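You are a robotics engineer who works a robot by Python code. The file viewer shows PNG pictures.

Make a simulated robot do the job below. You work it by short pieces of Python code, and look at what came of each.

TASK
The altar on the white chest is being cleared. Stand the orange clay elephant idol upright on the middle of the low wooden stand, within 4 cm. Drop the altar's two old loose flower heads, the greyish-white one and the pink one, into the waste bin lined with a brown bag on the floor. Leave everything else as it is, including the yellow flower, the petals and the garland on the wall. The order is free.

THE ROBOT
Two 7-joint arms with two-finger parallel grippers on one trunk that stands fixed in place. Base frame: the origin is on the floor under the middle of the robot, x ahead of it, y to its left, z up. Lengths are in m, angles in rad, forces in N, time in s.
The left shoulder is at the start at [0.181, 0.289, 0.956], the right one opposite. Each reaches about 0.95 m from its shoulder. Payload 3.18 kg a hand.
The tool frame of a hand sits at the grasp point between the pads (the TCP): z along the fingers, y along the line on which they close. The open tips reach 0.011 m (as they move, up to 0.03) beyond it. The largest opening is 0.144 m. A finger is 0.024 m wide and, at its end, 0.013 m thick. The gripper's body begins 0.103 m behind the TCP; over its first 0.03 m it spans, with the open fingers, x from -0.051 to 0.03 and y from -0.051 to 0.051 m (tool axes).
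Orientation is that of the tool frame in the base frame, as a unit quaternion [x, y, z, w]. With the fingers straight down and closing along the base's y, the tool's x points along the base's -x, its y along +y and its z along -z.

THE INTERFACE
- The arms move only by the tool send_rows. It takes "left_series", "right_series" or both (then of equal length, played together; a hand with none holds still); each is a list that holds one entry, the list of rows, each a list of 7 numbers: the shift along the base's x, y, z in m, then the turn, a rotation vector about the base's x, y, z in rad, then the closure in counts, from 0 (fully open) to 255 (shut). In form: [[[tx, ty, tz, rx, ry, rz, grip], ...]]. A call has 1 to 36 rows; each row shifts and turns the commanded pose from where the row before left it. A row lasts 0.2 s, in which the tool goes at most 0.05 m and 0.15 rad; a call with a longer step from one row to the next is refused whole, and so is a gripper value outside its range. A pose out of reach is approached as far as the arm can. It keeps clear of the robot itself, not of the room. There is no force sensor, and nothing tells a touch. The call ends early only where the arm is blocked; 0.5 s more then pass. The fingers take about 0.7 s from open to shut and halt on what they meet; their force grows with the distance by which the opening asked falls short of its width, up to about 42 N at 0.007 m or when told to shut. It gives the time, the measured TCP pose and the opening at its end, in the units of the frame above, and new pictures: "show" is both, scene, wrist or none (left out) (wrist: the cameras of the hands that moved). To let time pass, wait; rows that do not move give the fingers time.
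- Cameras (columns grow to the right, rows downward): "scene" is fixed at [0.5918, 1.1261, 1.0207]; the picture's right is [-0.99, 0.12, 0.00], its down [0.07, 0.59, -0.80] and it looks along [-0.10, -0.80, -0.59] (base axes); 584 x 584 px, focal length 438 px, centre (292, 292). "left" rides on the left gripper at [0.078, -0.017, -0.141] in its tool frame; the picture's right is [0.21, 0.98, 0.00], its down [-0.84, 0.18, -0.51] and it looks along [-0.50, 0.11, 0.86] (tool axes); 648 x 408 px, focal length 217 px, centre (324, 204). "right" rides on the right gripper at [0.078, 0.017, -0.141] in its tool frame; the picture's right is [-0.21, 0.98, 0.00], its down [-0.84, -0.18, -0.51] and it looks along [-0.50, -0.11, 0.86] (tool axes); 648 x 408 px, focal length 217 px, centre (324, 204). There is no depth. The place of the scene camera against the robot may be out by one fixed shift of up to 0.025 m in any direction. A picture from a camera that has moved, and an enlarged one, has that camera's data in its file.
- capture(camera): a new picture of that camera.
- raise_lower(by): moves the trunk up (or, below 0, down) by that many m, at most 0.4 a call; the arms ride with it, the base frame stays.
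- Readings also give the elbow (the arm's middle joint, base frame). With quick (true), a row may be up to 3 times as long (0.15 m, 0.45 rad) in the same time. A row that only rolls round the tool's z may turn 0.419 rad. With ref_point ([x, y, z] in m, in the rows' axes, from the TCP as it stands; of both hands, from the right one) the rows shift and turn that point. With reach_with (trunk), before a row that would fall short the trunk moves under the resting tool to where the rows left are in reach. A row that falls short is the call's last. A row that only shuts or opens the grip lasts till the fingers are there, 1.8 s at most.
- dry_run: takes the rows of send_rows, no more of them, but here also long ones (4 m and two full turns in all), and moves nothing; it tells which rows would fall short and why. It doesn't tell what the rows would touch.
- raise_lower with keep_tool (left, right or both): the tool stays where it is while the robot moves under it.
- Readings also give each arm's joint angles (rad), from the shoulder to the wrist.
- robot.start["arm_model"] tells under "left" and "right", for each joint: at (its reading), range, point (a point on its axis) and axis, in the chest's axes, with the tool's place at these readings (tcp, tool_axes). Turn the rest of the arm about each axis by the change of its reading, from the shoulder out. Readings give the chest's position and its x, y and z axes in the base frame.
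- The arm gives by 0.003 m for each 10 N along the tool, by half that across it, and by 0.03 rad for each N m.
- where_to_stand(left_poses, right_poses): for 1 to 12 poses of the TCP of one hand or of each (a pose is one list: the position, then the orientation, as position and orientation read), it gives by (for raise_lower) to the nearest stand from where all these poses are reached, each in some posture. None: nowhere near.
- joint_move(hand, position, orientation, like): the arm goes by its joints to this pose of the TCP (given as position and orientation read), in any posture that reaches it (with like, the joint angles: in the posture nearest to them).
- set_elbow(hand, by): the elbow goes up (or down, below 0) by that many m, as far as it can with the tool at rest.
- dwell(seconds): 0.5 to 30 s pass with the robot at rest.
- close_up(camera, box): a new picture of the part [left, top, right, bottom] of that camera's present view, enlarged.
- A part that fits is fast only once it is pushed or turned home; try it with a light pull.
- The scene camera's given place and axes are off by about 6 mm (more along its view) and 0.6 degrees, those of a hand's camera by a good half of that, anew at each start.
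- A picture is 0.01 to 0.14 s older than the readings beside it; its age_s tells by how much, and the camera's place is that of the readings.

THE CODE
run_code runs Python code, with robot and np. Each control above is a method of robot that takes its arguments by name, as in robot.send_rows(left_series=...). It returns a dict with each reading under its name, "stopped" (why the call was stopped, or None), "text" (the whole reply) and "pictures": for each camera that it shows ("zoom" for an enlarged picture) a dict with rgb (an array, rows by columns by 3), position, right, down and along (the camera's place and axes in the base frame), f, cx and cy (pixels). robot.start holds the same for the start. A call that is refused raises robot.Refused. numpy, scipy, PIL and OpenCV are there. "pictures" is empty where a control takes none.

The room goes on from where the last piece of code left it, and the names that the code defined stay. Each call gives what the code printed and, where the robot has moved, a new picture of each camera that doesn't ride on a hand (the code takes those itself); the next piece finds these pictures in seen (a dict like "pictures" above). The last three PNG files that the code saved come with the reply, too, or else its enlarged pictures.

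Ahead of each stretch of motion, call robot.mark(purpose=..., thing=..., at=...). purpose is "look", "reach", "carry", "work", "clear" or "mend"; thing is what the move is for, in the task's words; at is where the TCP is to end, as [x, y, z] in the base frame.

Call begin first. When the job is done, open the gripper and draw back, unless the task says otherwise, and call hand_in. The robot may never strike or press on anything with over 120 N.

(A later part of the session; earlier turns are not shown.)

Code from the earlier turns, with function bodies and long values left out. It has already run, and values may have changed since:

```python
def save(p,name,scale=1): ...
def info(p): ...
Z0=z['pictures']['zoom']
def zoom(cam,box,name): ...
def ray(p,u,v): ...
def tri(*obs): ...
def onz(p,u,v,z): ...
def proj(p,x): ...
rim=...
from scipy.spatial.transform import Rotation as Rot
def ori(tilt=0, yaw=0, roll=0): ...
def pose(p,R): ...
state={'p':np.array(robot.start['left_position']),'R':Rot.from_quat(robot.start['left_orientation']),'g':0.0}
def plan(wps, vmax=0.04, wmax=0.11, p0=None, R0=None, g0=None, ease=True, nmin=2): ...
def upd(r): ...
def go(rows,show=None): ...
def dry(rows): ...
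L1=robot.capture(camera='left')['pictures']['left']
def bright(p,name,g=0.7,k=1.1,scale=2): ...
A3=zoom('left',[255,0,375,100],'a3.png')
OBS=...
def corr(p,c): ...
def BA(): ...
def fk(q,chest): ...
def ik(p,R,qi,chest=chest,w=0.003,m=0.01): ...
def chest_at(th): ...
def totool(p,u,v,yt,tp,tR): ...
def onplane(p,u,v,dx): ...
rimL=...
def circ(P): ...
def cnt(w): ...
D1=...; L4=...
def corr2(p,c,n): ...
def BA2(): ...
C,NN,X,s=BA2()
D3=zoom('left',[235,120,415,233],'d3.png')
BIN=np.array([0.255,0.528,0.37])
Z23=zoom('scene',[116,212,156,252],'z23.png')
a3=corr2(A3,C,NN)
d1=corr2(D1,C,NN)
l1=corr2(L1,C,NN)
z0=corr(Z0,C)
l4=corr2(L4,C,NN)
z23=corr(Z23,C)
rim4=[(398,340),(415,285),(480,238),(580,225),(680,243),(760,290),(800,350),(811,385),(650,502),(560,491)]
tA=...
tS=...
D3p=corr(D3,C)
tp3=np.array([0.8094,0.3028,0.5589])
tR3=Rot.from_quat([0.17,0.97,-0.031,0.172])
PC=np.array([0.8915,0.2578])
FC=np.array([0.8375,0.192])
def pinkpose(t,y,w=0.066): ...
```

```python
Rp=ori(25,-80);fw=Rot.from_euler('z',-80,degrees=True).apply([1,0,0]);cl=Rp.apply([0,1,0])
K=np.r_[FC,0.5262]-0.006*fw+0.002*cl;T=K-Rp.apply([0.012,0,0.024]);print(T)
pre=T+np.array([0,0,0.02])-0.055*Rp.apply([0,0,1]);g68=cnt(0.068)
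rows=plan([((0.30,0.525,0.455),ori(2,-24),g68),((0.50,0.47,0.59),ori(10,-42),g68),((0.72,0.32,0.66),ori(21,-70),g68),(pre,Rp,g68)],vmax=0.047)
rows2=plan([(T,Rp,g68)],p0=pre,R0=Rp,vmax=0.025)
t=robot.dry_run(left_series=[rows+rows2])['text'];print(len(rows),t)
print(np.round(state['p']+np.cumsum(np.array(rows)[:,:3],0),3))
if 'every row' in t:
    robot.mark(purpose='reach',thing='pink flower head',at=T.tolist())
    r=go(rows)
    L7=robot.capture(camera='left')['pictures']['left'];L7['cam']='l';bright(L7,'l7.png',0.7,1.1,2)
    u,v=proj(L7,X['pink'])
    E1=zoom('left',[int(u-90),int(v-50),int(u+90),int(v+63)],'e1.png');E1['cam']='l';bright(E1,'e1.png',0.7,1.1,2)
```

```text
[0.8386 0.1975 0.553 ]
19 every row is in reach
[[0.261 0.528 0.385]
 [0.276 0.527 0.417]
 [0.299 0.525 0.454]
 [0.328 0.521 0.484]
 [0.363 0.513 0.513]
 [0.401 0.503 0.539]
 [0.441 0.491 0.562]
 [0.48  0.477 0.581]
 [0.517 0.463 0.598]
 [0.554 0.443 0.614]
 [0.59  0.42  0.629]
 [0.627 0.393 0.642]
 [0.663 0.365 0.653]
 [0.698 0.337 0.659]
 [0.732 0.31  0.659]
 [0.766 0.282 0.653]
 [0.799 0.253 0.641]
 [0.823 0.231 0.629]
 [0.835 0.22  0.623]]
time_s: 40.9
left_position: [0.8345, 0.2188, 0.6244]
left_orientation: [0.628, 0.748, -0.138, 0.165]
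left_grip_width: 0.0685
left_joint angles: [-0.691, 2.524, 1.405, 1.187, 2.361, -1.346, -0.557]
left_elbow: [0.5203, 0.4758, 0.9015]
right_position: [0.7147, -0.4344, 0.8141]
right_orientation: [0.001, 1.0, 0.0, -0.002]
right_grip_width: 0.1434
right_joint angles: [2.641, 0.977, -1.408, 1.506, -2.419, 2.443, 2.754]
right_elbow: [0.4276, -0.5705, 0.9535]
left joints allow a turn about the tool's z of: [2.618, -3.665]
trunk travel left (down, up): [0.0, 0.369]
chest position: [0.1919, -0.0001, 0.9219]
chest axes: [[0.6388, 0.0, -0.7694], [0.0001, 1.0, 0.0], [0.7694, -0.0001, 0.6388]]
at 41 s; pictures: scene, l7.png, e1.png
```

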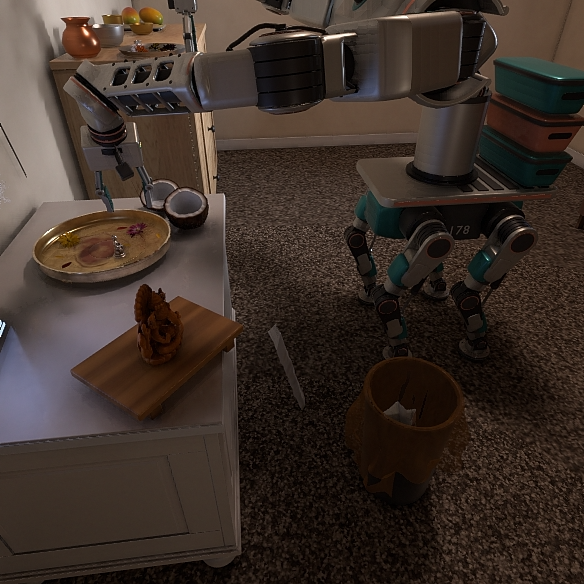

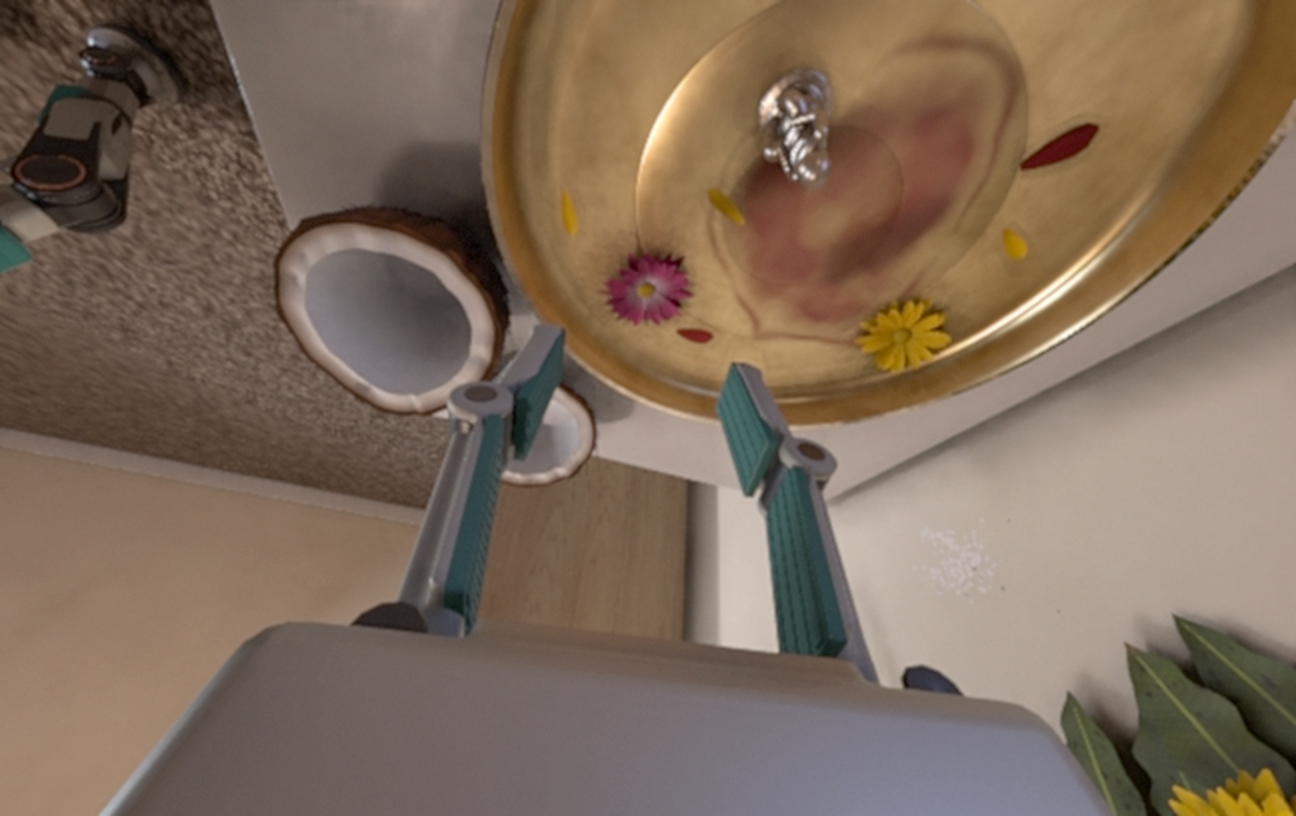

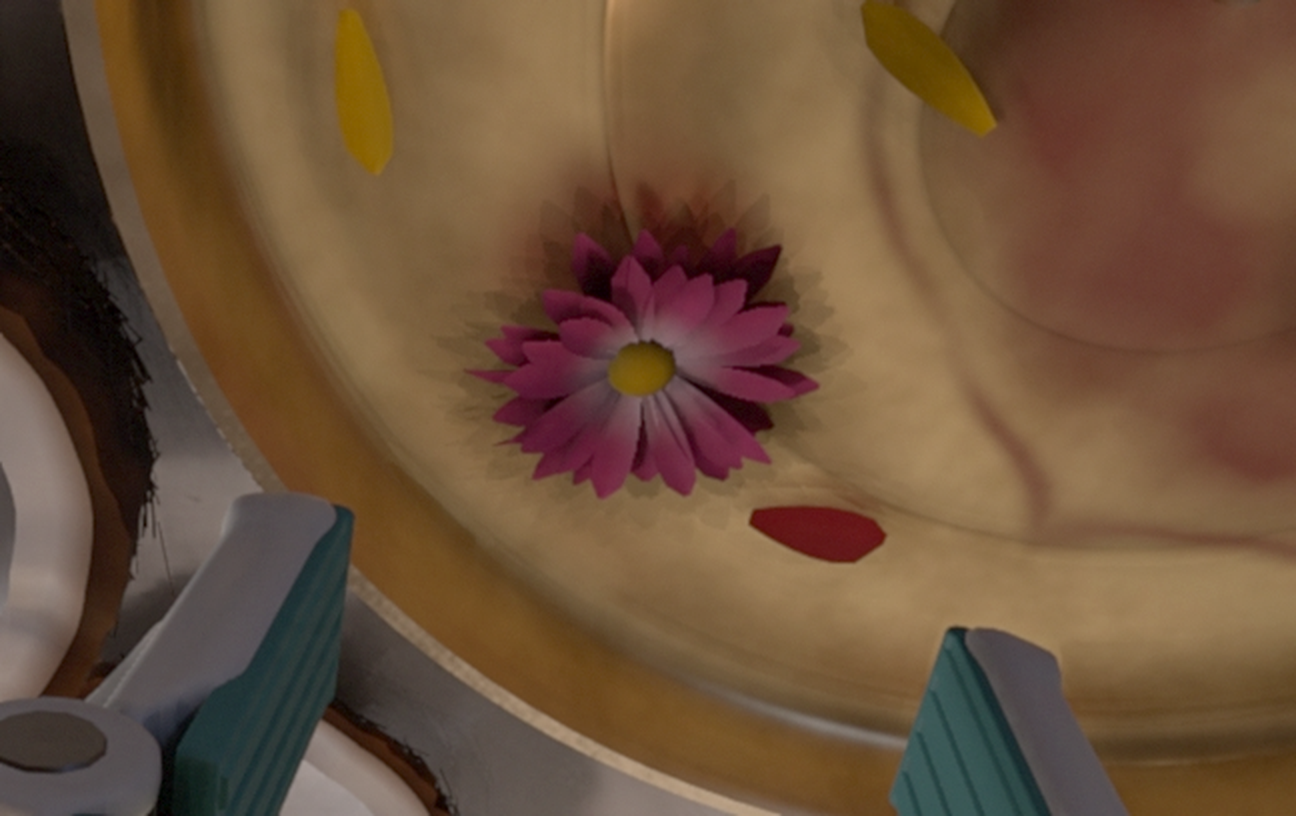

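```python
E1['pid']='7';L7['pid']='7'
e1=corr(E1,C)
print('pred pink',proj(e1,X['pink'])*2,'red2',proj(e1,X['red2'])*2,'yel3',proj(e1,X['yel3'])*2,'yel2',proj(e1,X['yel2'])*2)
OBS['pink'].append((E1,321,184));OBS['red2'].append((E1,410,266));OBS['yel3'].append((E1,182,46));OBS['yel2'].append((E1,463,33));OBS['red1'].append((L7,530,73.5));OBS['silver'].append((L7,405,84.5))
OBS['tip-x']=[(E1,234,186),(A3,247.5,153.5),(Z23,474,203.5)];OBS['tip+x']=[(E1,409.5,193),(A3,282.5,333.5),(Z23,141.5,309)]
C,NN,X,s=BA2();print(C,NN['7'],s.cost)
for n in ('silver','pink','yel3','yel2','red2','tip-x','tip+x'): print(n,X[n],Rp.inv().apply(X[n]-T),[np.round(proj(corr2(p,C,NN),X[n])-[u,w],1) for p,u,w in OBS[n]])
e1=corr2(E1,C,NN)
print('wall',[np.linalg.norm(onz(e1,u/2,v/2,0.5495)[:2]-PC).round(4) for u,v in [(100,30),(150,260),(230,420),(400,605),(600,742)]])
```

```text
pred pink [643.5337 368.5309] red2 [818.9696 526.0213] yel3 [364.2148  97.3255] yel2 [925.3857  65.2692]
{'s': array([ 0.0074,  0.0049, -0.0104,  0.0033,  0.0007, -0.0088]), 'l': array([ 0.0007, -0.0009, -0.0004, -0.0008,  0.0006,  0.0014]), 'r': array([ 0.0004, -0.0002,  0.0008, -0.0029, -0.0005,  0.0063])} [ 0.0008 -0.0005 -0.0004  0.0004  0.0026 -0.0006] 15.29598460163188
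silver [0.8605 0.2921 0.5693] [ 0.0741  0.038  -0.0525] [array([ 0.4, -0.7]), array([-1.1, -2.2]), array([-0.2, -0.3]), array([ 0.2, -0.2]), array([-0.8,  0.9]), array([0.4, 0.2])]
pink [0.8364 0.1925 0.5321] [ 0.0047 -0.003   0.0209] [array([ 0.4, -0.5]), array([0.4, 0.8]), array([-0.1,  0.4]), array([0.2, 0.4])]
yel3 [0.7872 0.2145 0.5253] [ 0.035  -0.0476  0.0143] [array([0.2, 0. ]), array([-0.1,  0.7]), array([ 0.7, -0.6]), array([-0.1,  1.2])]
yel2 [0.8538 0.2481 0.5252] [0.0545 0.0238 0.0052] [array([-0. , -1.1]), array([-0., -1.]), array([-0.2,  0.3]), array([0.3, 0. ]), array([-0.3, -0.6])]
red2 [0.8782 0.1668 0.5248] [-0.0218  0.0337  0.0413] [array([-0.6,  0.9]), array([ 0.5, -0. ]), array([-0.3, -0.9])]
tip-x [0.8116 0.1853 0.5372] [ 0.     -0.0286  0.0174] [array([-0.3, -0.7]), array([-0.5,  0.4]), array([-0.3, -0.7])]
tip+x [0.8634 0.1975 0.5278] [0.0067 0.0245 0.0247] [array([0.3, 0. ]), array([ 0.1, -0.5]), array([-0.5, -2.1])]
wall [np.float64(0.137), np.float64(0.139), np.float64(0.1397), np.float64(0.1382), np.float64(0.1389)]
at 41 s; pictures: none, as the robot has not moved
```

```python
T2=T+Rp.apply([0,-0.0005,0])
rows=plan([(T2,Rp,g68)],vmax=0.022)
t=robot.dry_run(left_series=[rows])['text'];print(len(rows),t)
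if 'every row' in t:
    r=go(rows)
    E2=zoom('left',[235,120,415,233],'e2.png');E2['cam']='l';bright(E2,'e2.png',0.7,1.1,2)
    Z24=zoom('scene',[100,190,175,265],'z24.png');Z24['cam']='s';bright(Z24,'z24.png',0.65,1.15,2)
    print('low corner',state['p']+state['R'].apply([0.012,0,0.024]))
```

```text
6 left hand would fall short: row 4, 5, 6 (row 4: joint 2 at its end (1 is at the shoulder); short by 0.004 m and 0.0 rad; another posture of the arm reaches the last pose; with reach_with the robot looks for a place from which the rows are in reach)
at 41 s; pictures: scene
```

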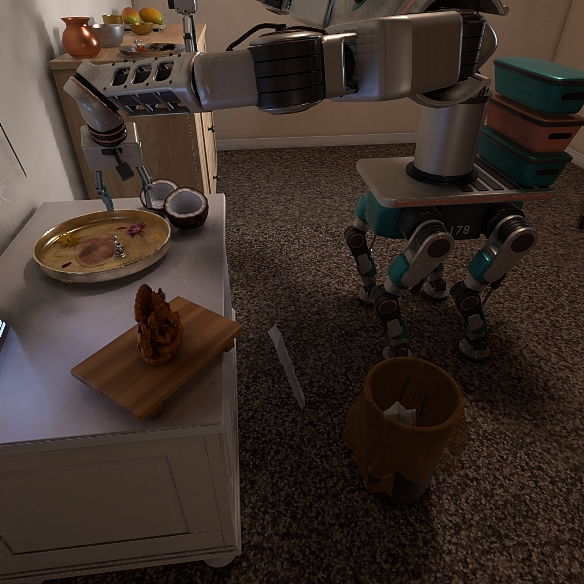

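```python
cands={}
for t_,y_ in [(27,-77),(29,-78),(29,-75),(27,-73),(31,-77)]:
    R_=ori(t_,y_);fw=Rot.from_euler('z',y_,degrees=True).apply([1,0,0]);cl=R_.apply([0,1,0])
    K=np.r_[FC,0.5262]-0.006*fw+0.0015*cl;T_=K-R_.apply([0.012,0,0.024])
    cs=[T_+R_.apply([xx,-0.034-0.013,zz]) for xx in (0.012,-0.012) for zz in (0.023,0.01)]
    rows=plan([(T_,R_,g68)],vmax=0.022);cands[t_,y_]=(T_,R_,rows)
    print(t_,y_,T_,[(round(float(np.linalg.norm(c[:2]-PC)),4),round(float(c[2]),3)) for c in cs],robot.dry_run(left_series=[rows])['text'][:130])
```

```text
27 -77 [0.8376 0.1984 0.553 ] [(0.1217, 0.527), (0.1197, 0.539), (0.1312, 0.538), (0.1283, 0.55)] every row is in reach
29 -78 [0.8375 0.1993 0.553 ] [(0.1213, 0.527), (0.119, 0.538), (0.1308, 0.539), (0.1277, 0.55)] every row is in reach
29 -75 [0.8371 0.1993 0.553 ] [(0.1225, 0.527), (0.1204, 0.538), (0.1314, 0.539), (0.1284, 0.55)] every row is in reach
27 -73 [0.8371 0.1984 0.553 ] [(0.1233, 0.527), (0.1215, 0.539), (0.1319, 0.538), (0.1292, 0.55)] every row is in reach
31 -77 [0.8371 0.2002 0.553 ] [(0.1217, 0.527), (0.1194, 0.538), (0.1308, 0.539), (0.1276, 0.551)] every row is in reach
at 41 s; pictures: scene
```

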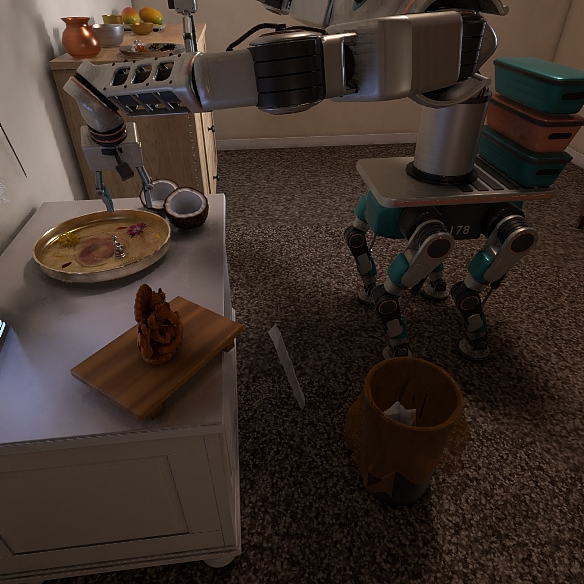

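```python
T2,Rp,rows=cands[29,-78]
robot.mark(purpose='reach',thing='pink flower head',at=T2.tolist())
r=go(rows)
E2=zoom('left',[235,120,415,233],'e2.png');E2['cam']='l';bright(E2,'e2.png',0.7,1.1,2)
Z24=zoom('scene',[100,190,175,265],'z24.png');Z24['cam']='s';bright(Z24,'z24.png',0.65,1.15,2)
print('low corner',state['p']+state['R'].apply([0.012,0,0.024]))
for n in ('pink','tip-x','tip+x'): print(n,state['R'].inv().apply(X[n]-state['p']))
```

```text
time_s: 42.8
left_position: [0.8381, 0.2011, 0.5556]
left_orientation: [0.61, 0.752, -0.158, 0.194]
left_grip_width: 0.0685
left_joint angles: [-0.843, 2.552, 1.447, 1.133, 2.297, -1.183, -0.653]
left_elbow: [0.5213, 0.462, 0.8529]
right_position: [0.7145, -0.4342, 0.814]
right_orientation: [0.001, 1.0, 0.0, -0.003]
right_grip_width: 0.1434
right_joint angles: [2.639, 0.977, -1.408, 1.506, -2.419, 2.443, 2.754]
right_elbow: [0.4276, -0.5705, 0.9535]
left joints allow a turn about the tool's z of: [2.443, -3.665]
trunk travel left (down, up): [0.0, 0.369]
chest position: [0.1918, 0.0014, 0.9215]
chest axes: [[0.6397, 0.0001, -0.7686], [0.0, 1.0, 0.0], [0.7686, 0.0, 0.6397]]
low corner [0.8383 0.2    0.5288]
pink [ 0.0044 -0.0034  0.0244]
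tip-x [ 0.0002 -0.0291  0.0209]
tip+x [0.0058 0.024  0.0286]
at 43 s; pictures: scene, e2.png, z24.png
```

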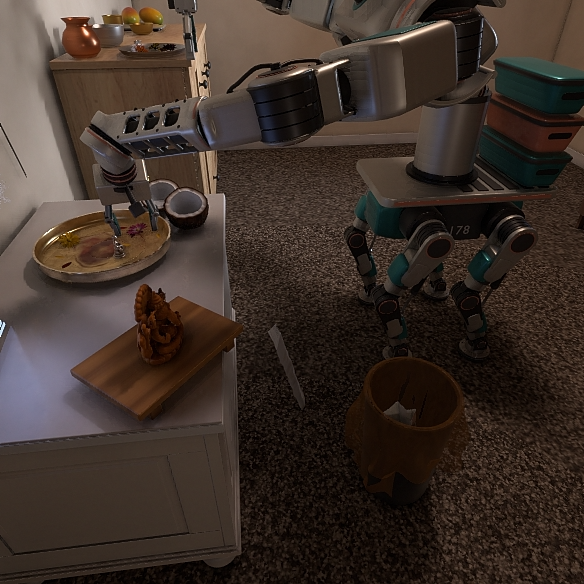

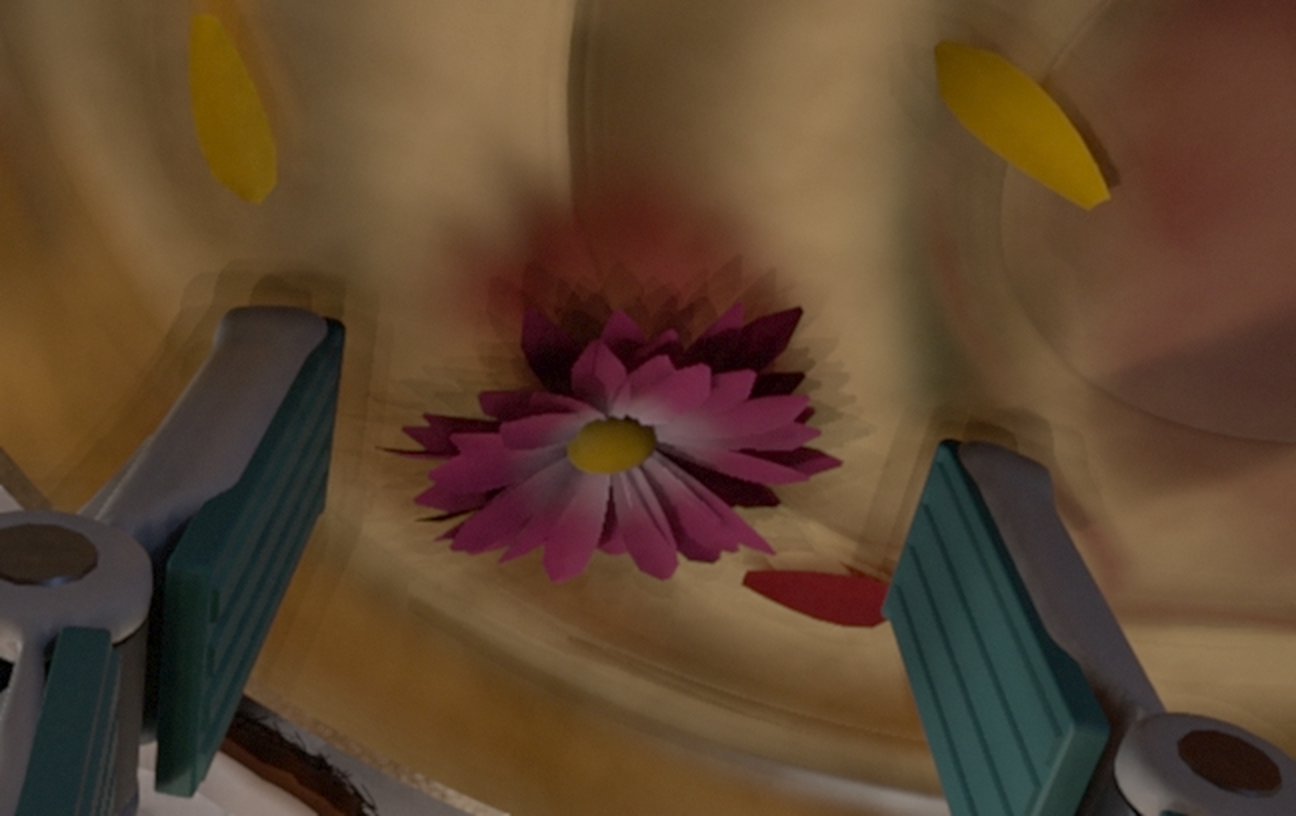

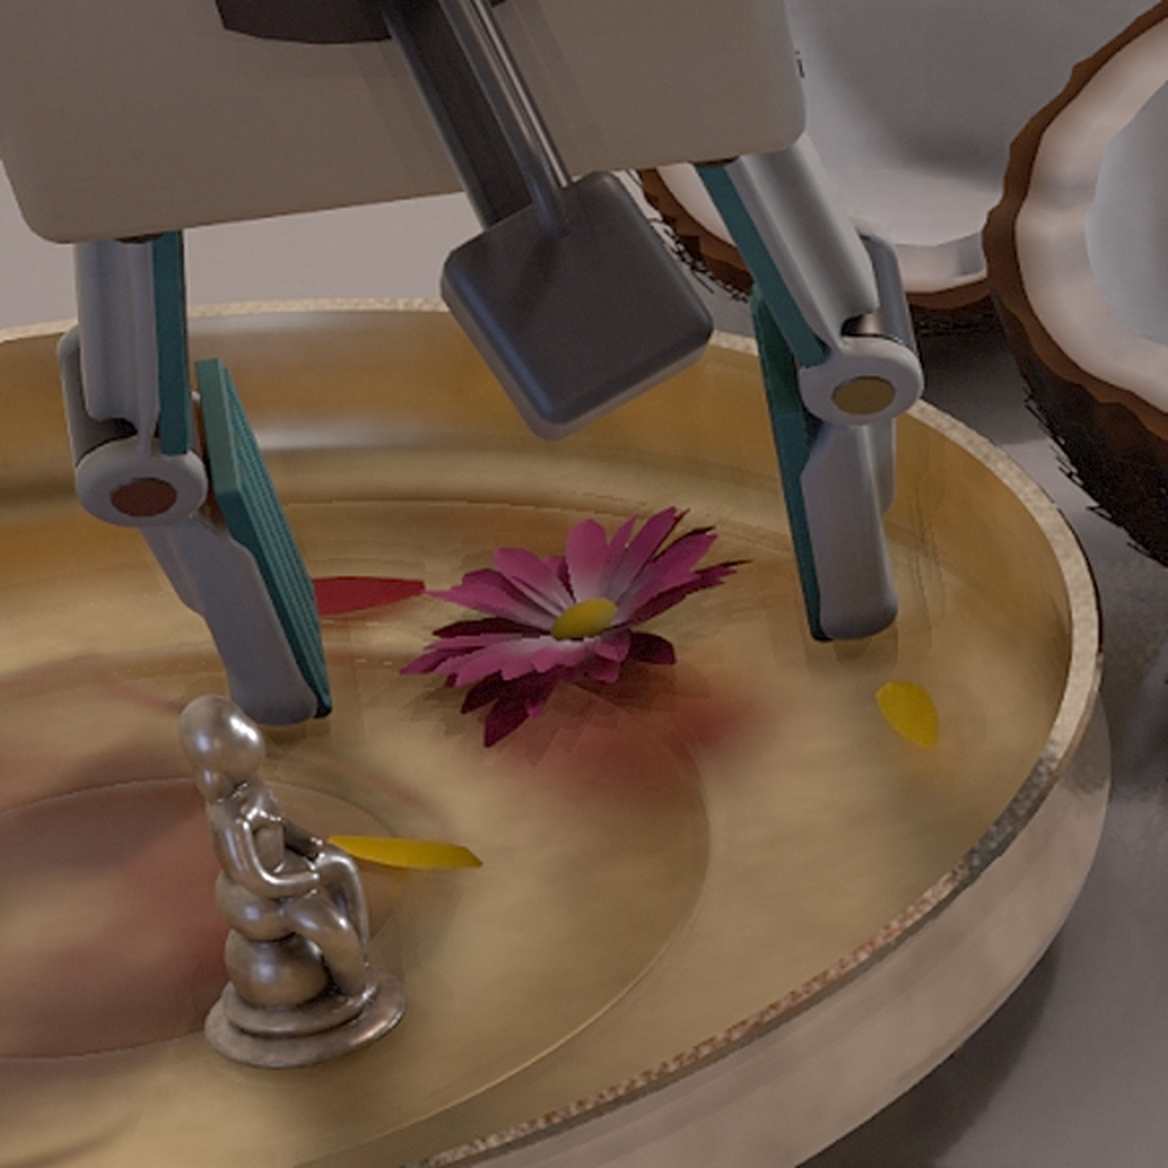

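```python
e2=corr(E2,C);z24=corr(Z24,C)
for n,a,b in [('pink',(611,446),(584,618)),('tip-x',(377,449),(750,561)),('tip+x',(842,463),(400,671)),('tip+x up',(775,552),(424,593)),('yel3',(234,108),(907,713)),('R corner',(943,441),(330,714)),('L corner',(343,322),(813,640))]:
    x,e=tri((e2,a[0]/2,a[1]/2),(z24,b[0]/2,b[1]/2));print(n,x,np.linalg.norm(e[0]).round(4),state['R'].inv().apply(x-state['p']))
rows=[[-0.001,-0.0035,-0.0028,0,0,0,cnt(0.062)]]
dry(rows)
```

```text
pink [0.836  0.1958 0.5341] 0.0004 [ 0.0063 -0.0031  0.0211]
tip-x [0.8121 0.1859 0.5372] 0.0 [ 0.0006 -0.0285  0.0207]
tip+x [0.8625 0.2014 0.5299] 0.0005 [0.0083 0.024  0.0247]
tip+x up [0.8595 0.191  0.5373] 0.0006 [-0.0037  0.0188  0.0229]
yel3 [0.7873 0.2171 0.5265] 0.0007 [ 0.037  -0.0464  0.0128]
R corner [0.8723 0.2074 0.5266] 0.0006 [0.0132 0.0348 0.0258]
L corner [0.8043 0.1914 0.5261] 0.0002 [ 0.0121 -0.035   0.027 ]
1 every row is in reach
at 43 s; pictures: scene
```

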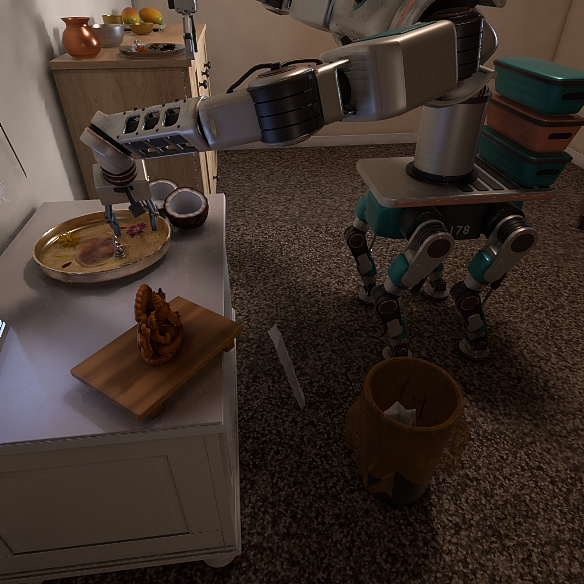

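```python
E2['pid']='8'
OBS['pink'].append((E2,305.5,223));OBS['tip-x'].append((E2,188.5,224.5));OBS['tip+x'].append((E2,421,231.5));OBS['yel3'].append((E2,117,54));OBS['yel2'].append((E2,510,62))
C,NN,X,s=BA2();print(NN['8'],s.cost,s.x[18:20])
e2n=corr2(E2,C,NN);e2=corr(E2,C)
# depth of the near tip corners from their known separation
oL,dL=ray(e2,343/2,322/2);oR,dR=ray(e2,943/2,441/2);yt=state['R'].apply([0,1,0])
ab=np.linalg.lstsq(np.c_[-dL,dR],0.0685*yt,rcond=None)[0]
for (u,v),k in zip([(343,322),(943,441)],ab):
    o,d=ray(e2n,u/2,v/2);o2,d2=ray(e2,u/2,v/2);print('corner world',o+k*d,'tool',state['R'].inv().apply(o2+k*d2-state['p']))
for n in ('pink','tip-x','tip+x','yel2','yel3','red2'): print(n,X[n])
```

```text
[-0.0002 -0.0014 -0.0005 -0.0005  0.0016  0.0012] 16.89519274376011 [0.0233 0.9743]
corner world [0.8041 0.194  0.5284] tool [ 0.0142 -0.0342  0.0227]
corner world [0.8711 0.2081 0.5283] tool [0.0141 0.0343 0.0227]
pink [0.8367 0.1927 0.532 ]
tip-x [0.8119 0.1856 0.5373]
tip+x [0.8638 0.1977 0.5275]
yel2 [0.8541 0.2483 0.5251]
yel3 [0.7876 0.2147 0.5247]
red2 [0.8785 0.167  0.5246]
at 43 s; pictures: none, as the robot has not moved
```

```python
rows=[[-0.0003,-0.0055,-0.002,0,0,0,cnt(0.062)],[0,0,0,0,0,0,cnt(0.062)],[0,0,0,0,0,0,cnt(0.044)]]
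t=robot.dry_run(left_series=[rows])['text'];print(t)
if 'every row' in t:
    r=go(rows)
    E3=zoom('left',[235,120,415,233],'e3.png');E3['cam']='l';bright(E3,'e3.png',0.65,1.15,2)
    Z25=zoom('scene',[100,190,175,265],'z25.png');Z25['cam']='s';bright(Z25,'z25.png',0.65,1.15,2)
```

```text
every row is in reach
time_s: 43.9
left_position: [0.8366, 0.1956, 0.5561]
left_orientation: [0.609, 0.752, -0.159, 0.196]
left_grip_width: 0.052
left_joint angles: [-0.841, 2.557, 1.443, 1.14, 2.293, -1.173, -0.648]
left_elbow: [0.5203, 0.4617, 0.854]
right_position: [0.7143, -0.4326, 0.8139]
right_orientation: [0.001, 1.0, 0.0, -0.002]
right_grip_width: 0.1434
right_joint angles: [2.639, 0.977, -1.408, 1.506, -2.419, 2.443, 2.754]
right_elbow: [0.4276, -0.5705, 0.9535]
left joints allow a turn about the tool's z of: [2.443, -3.665]
trunk travel left (down, up): [0.0, 0.369]
chest position: [0.1914, 0.0014, 0.9216]
chest axes: [[0.6399, 0.0, -0.7684], [0.0, 1.0, 0.0], [0.7684, 0.0, 0.6399]]
at 44 s; pictures: scene, e3.png, z25.png
```

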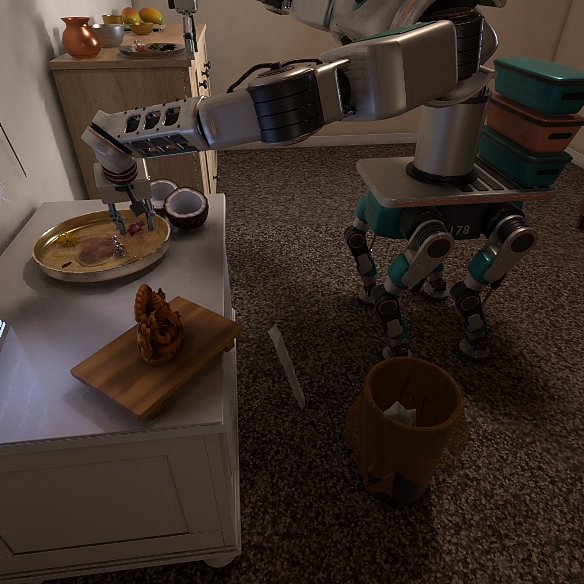

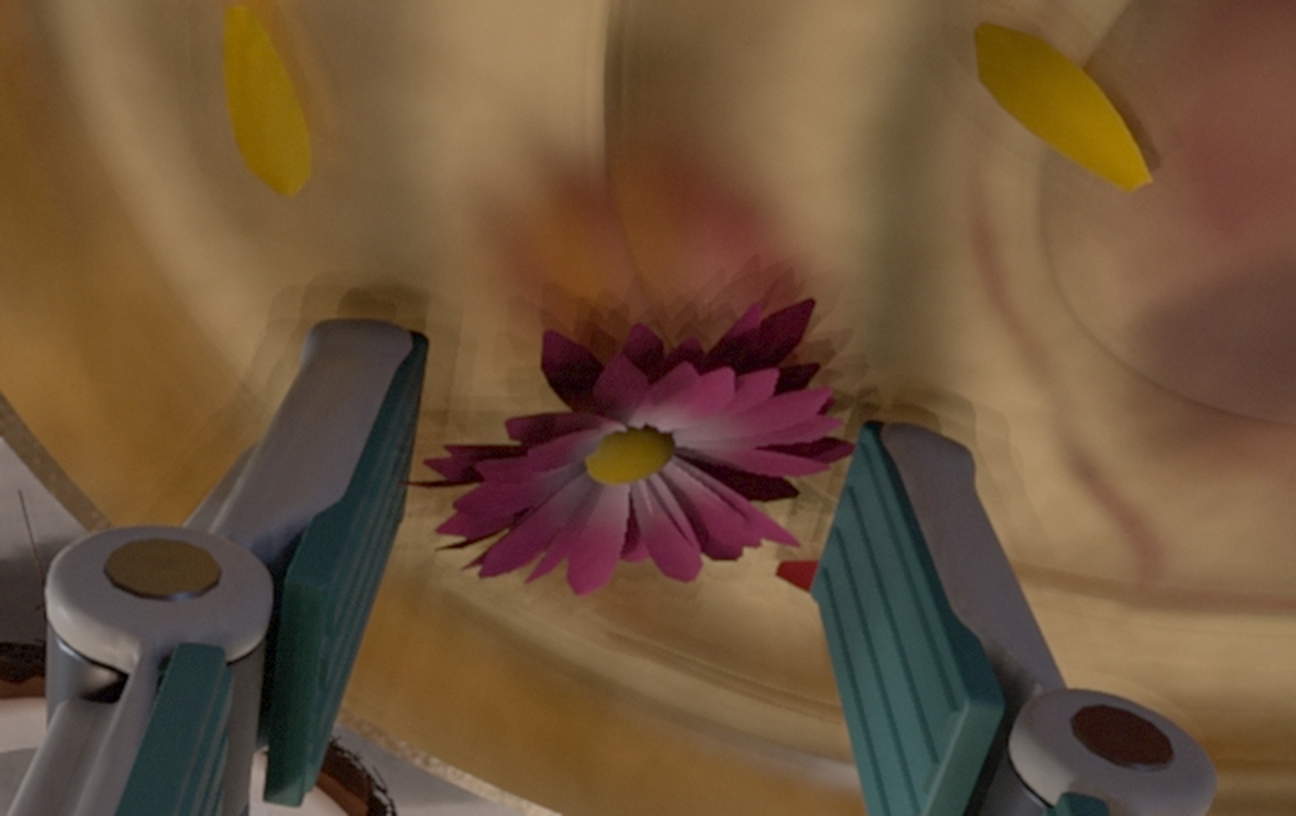

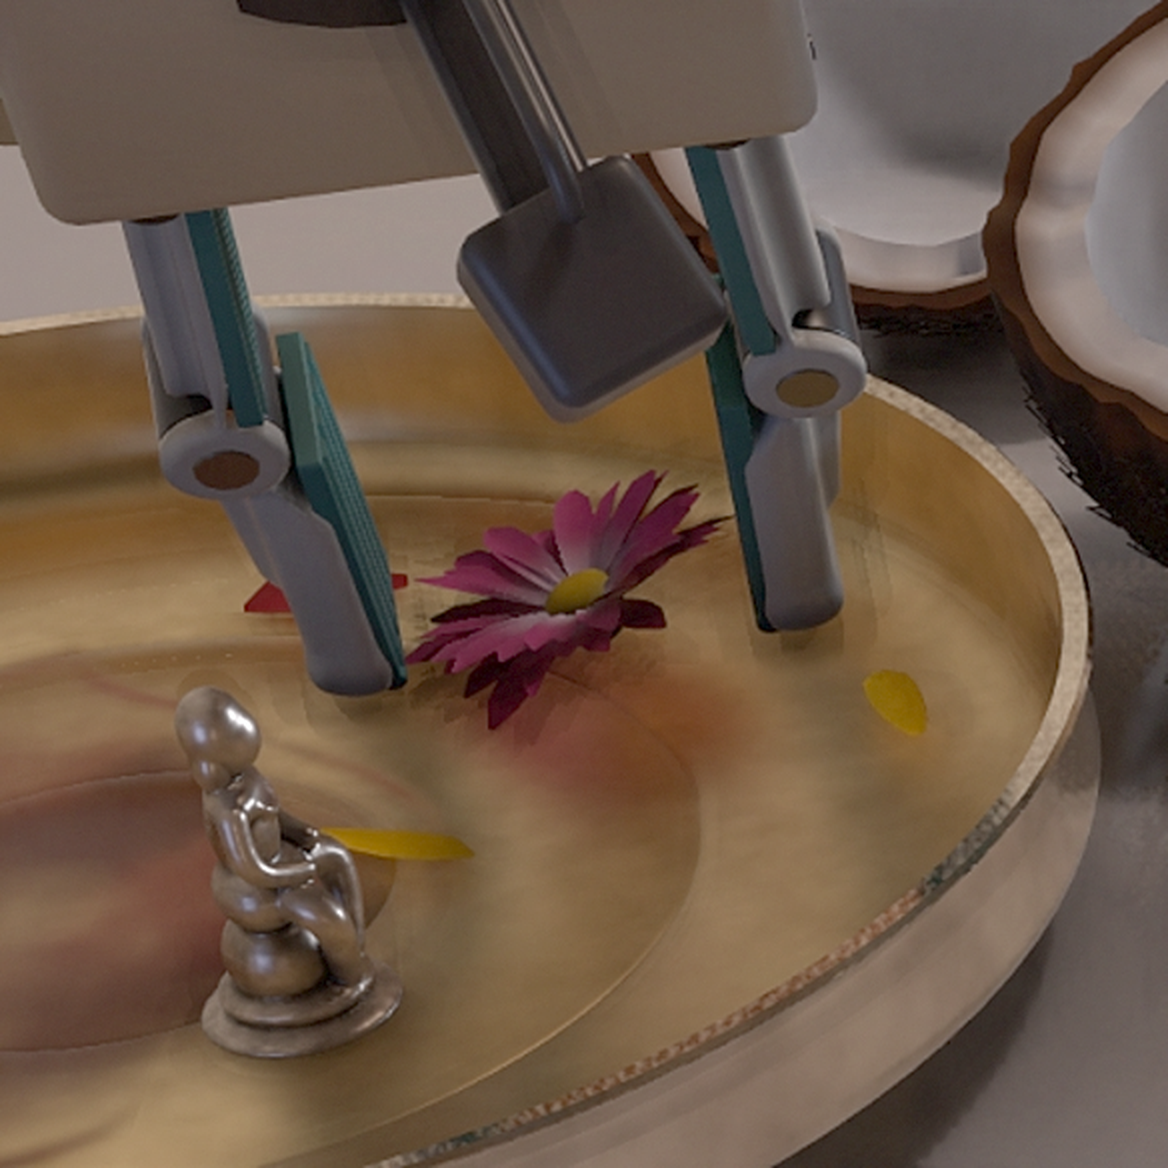

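```python
robot.mark(purpose='carry',thing='pink flower head',at=BIN.tolist())
rows=[[0,0,0,0,0,0,255],[0,0,0.008,0,0,0,255],[0,0.002,0.018,0,0,0,255],[-0.003,0.004,0.024,0,0,0,255],[-0.003,0.004,0.014,0,0,0,255]]
t=robot.dry_run(left_series=[rows])['text'];print(t)
if 'every row' in t:
    r=go(rows)
    E4=zoom('left',[235,120,415,233],'e4.png');bright(E4,'e4.png',0.65,1.15,2)
    Z26=zoom('scene',[25,150,205,300],'z26.png');bright(Z26,'z26.png',0.65,1.15,2)
```

```text
every row is in reach
time_s: 45.6
left_position: [0.8314, 0.2061, 0.616]
left_orientation: [0.609, 0.753, -0.157, 0.196]
left_grip_width: 0.052
left_joint angles: [-0.73, 2.492, 1.424, 1.241, 2.34, -1.243, -0.562]
left_elbow: [0.5094, 0.4839, 0.8892]
right_position: [0.7143, -0.4331, 0.8144]
right_orientation: [0.001, 1.0, 0.0, -0.003]
right_grip_width: 0.1434
right_joint angles: [2.642, 0.977, -1.408, 1.506, -2.419, 2.443, 2.754]
right_elbow: [0.4276, -0.5705, 0.9535]
left joints allow a turn about the tool's z of: [2.618, -3.665]
trunk travel left (down, up): [0.0, 0.369]
chest position: [0.1919, -0.0002, 0.922]
chest axes: [[0.6388, 0.0, -0.7694], [0.0, 1.0, 0.0], [0.7694, 0.0, 0.6388]]
at 46 s; pictures: scene, e4.png, z26.png
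```

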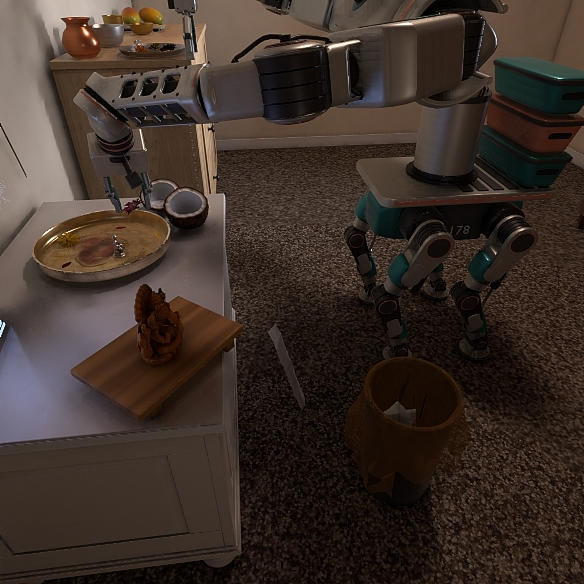

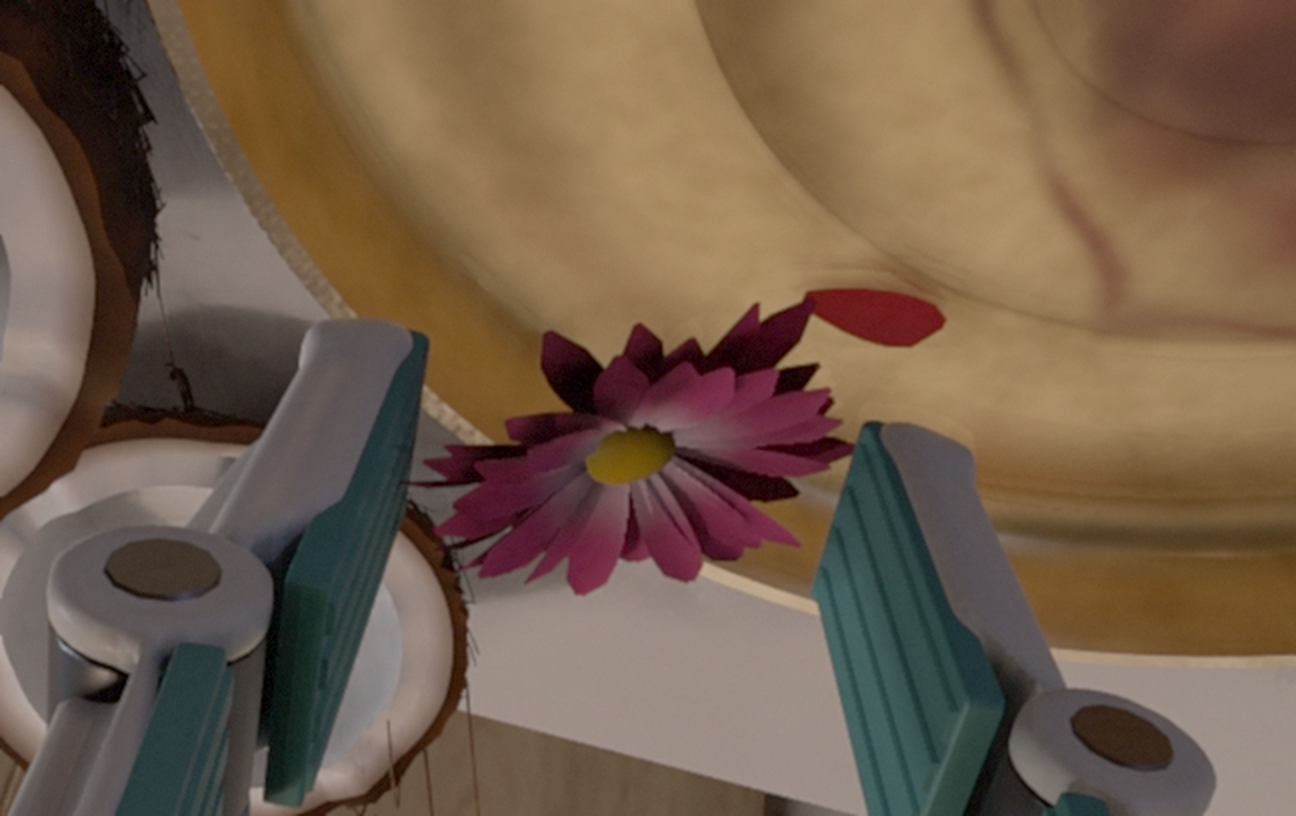

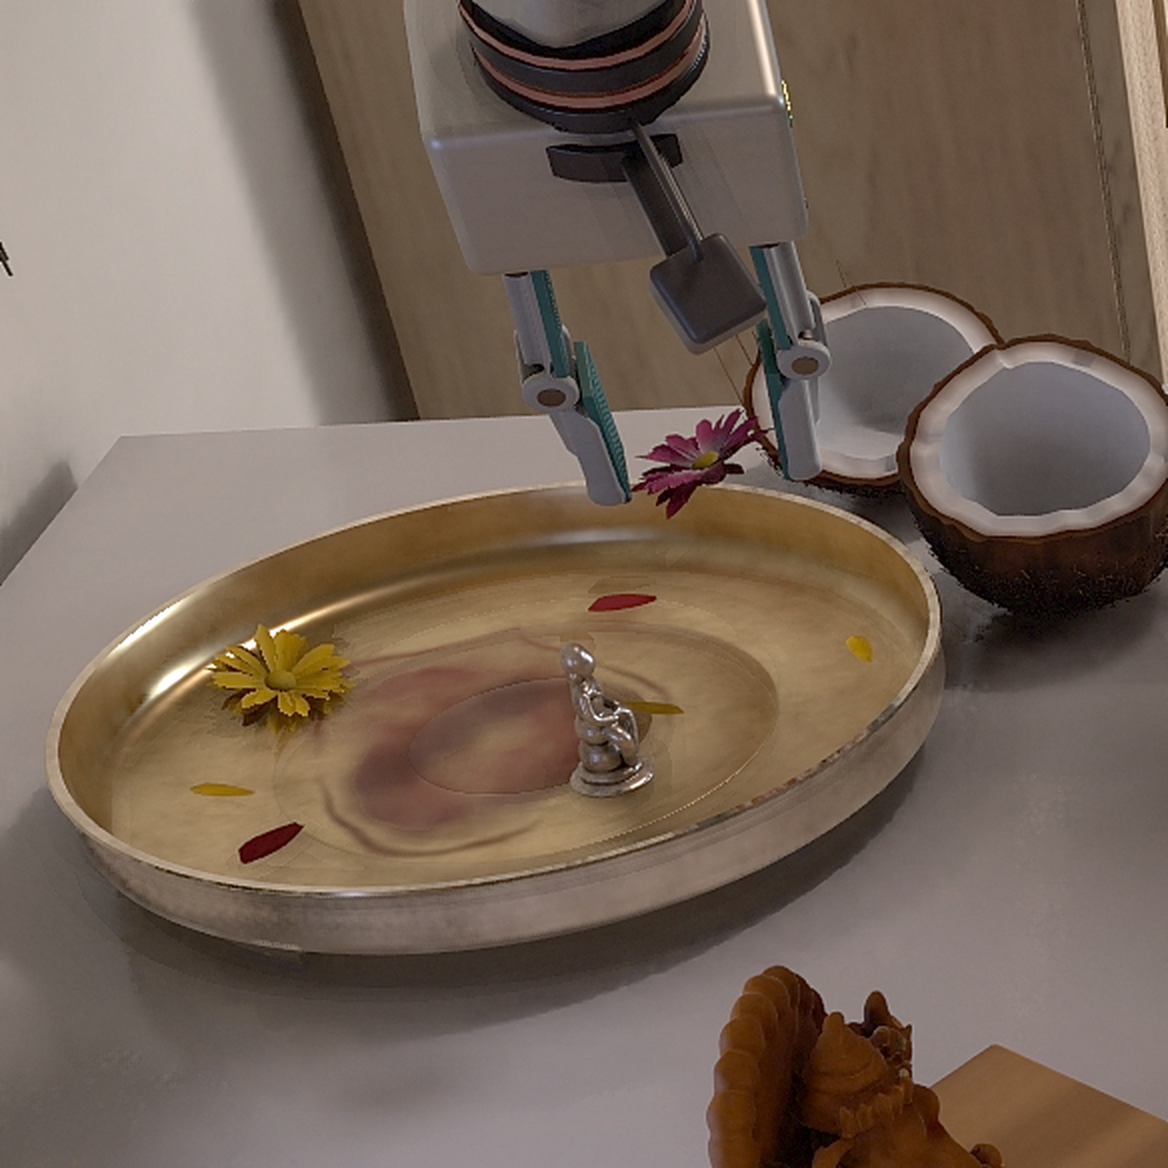

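```python
BIN2=np.array([0.258,0.535,0.37])
robot.mark(purpose='carry',thing='pink flower head',at=BIN2.tolist())
rowsb=plan([((0.74,0.285,0.655),ori(24,-70),255),((0.49,0.47,0.585),ori(11,-48),255),((0.29,0.53,0.45),ori(2,-33),255),(BIN2,ori(0,-30),255)],vmax=0.043)
t=robot.dry_run(left_series=[rowsb])['text'];print(len(rowsb),t)
print(np.round(state['p']+np.cumsum(np.array(rowsb)[:4,:3],0),3))
if 'every row' in t:
    r=go(rowsb)
    L8=robot.capture(camera='left')['pictures']['left'];L8['cam']='l';bright(L8,'l8.png',0.6,1.15,2)
```

```text
21 every row is in reach
[[0.821 0.215 0.622]
 [0.8   0.234 0.636]
 [0.771 0.26  0.649]
 [0.741 0.284 0.655]]
time_s: 50.3
left_position: [0.2576, 0.5349, 0.3677]
left_orientation: [0.261, 0.965, -0.004, 0.001]
left_grip_width: 0.052
left_joint angles: [-0.482, 0.901, 0.475, 2.176, 1.121, -1.107, 0.033]
left_elbow: [0.0004, 0.5825, 0.8359]
right_position: [0.7143, -0.4331, 0.8143]
right_orientation: [0.001, 1.0, 0.0, -0.003]
right_grip_width: 0.1434
right_joint angles: [2.651, 0.977, -1.41, 1.506, -2.421, 2.449, 2.751]
right_elbow: [0.428, -0.5736, 0.9519]
left joints allow a turn about the tool's z of: [3.491, -3.316]
trunk travel left (down, up): [0.0, 0.369]
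chest position: [0.1926, 0.0001, 0.9186]
chest axes: [[0.6342, 0.0, -0.7732], [0.0, 1.0, 0.0], [0.7732, 0.0, 0.6342]]
at 50 s; pictures: scene, l8.png
```

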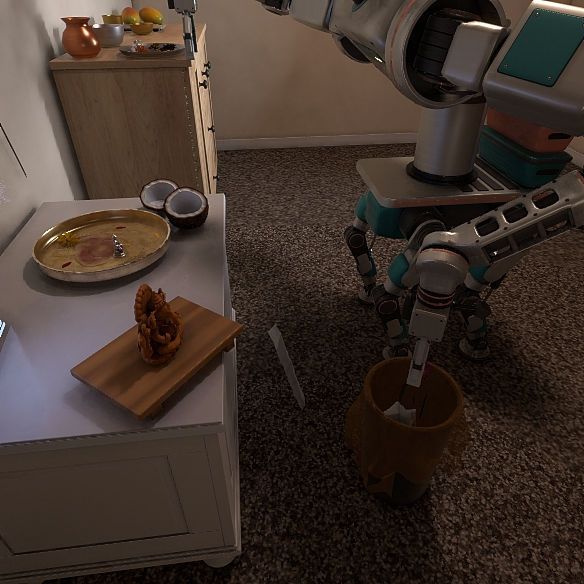

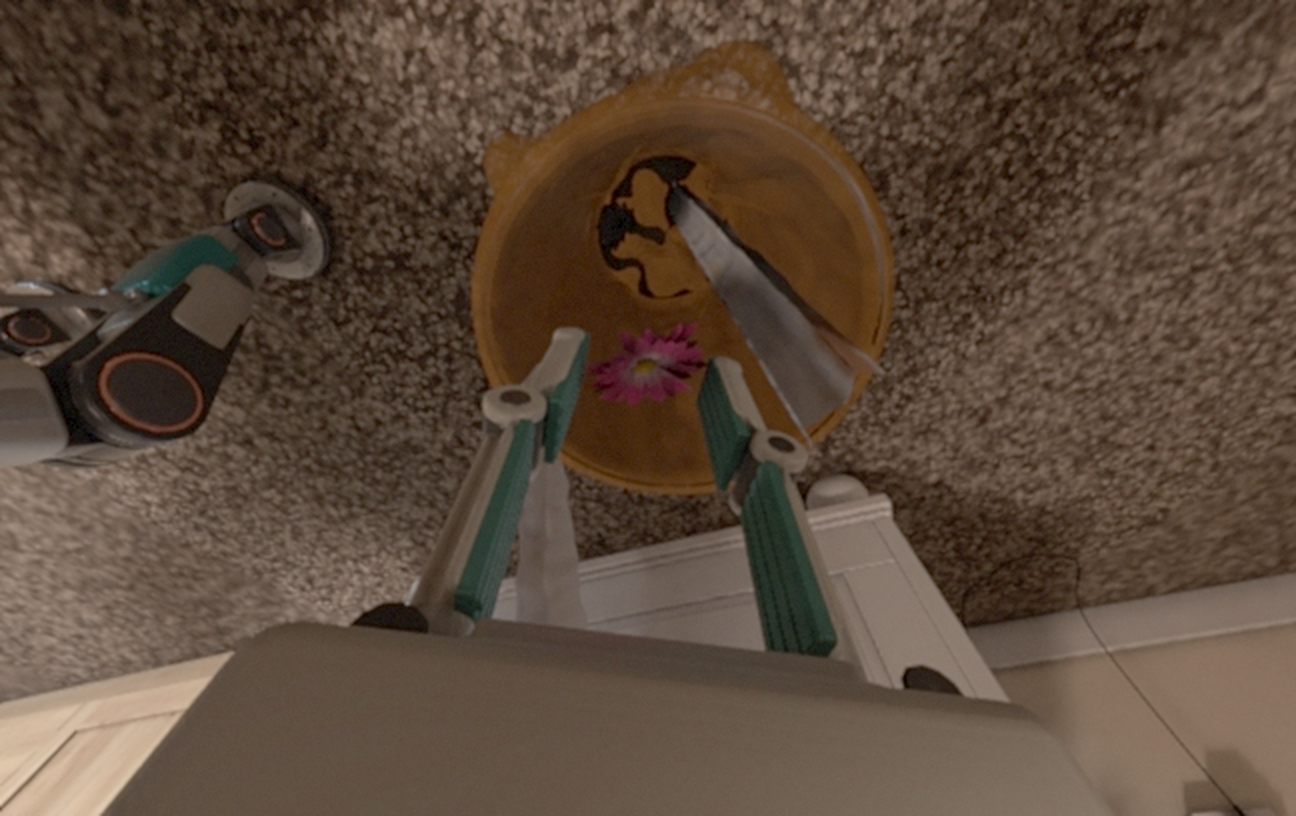

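```python
END=np.array([0.33,0.53,0.52])
robot.mark(purpose='clear',thing='pink flower head',at=END.tolist())
r=go([[0,0,0,0,0,0,cnt(0.085)]])
D9=zoom('left',[270,60,410,170],'d9.png');bright(D9,'d9.png',0.5,1.25,2)
```

```text
time_s: 51.0
left_position: [0.2576, 0.5349, 0.3677]
left_orientation: [0.261, 0.965, -0.003, 0.001]
left_grip_width: 0.0854
left_joint angles: [-0.482, 0.901, 0.475, 2.176, 1.121, -1.107, 0.033]
left_elbow: [0.0004, 0.5825, 0.8359]
right_position: [0.7143, -0.4331, 0.8142]
right_orientation: [0.001, 1.0, 0.0, -0.003]
right_grip_width: 0.1434
right_joint angles: [2.651, 0.977, -1.41, 1.506, -2.421, 2.449, 2.751]
right_elbow: [0.428, -0.5736, 0.9519]
left joints allow a turn about the tool's z of: [3.491, -3.316]
trunk travel left (down, up): [0.0, 0.369]
chest position: [0.1927, 0.0001, 0.9186]
chest axes: [[0.6341, 0.0, -0.7732], [0.0, 1.0, 0.0], [0.7732, 0.0, 0.6341]]
at 52 s; pictures: scene, d9.png
```

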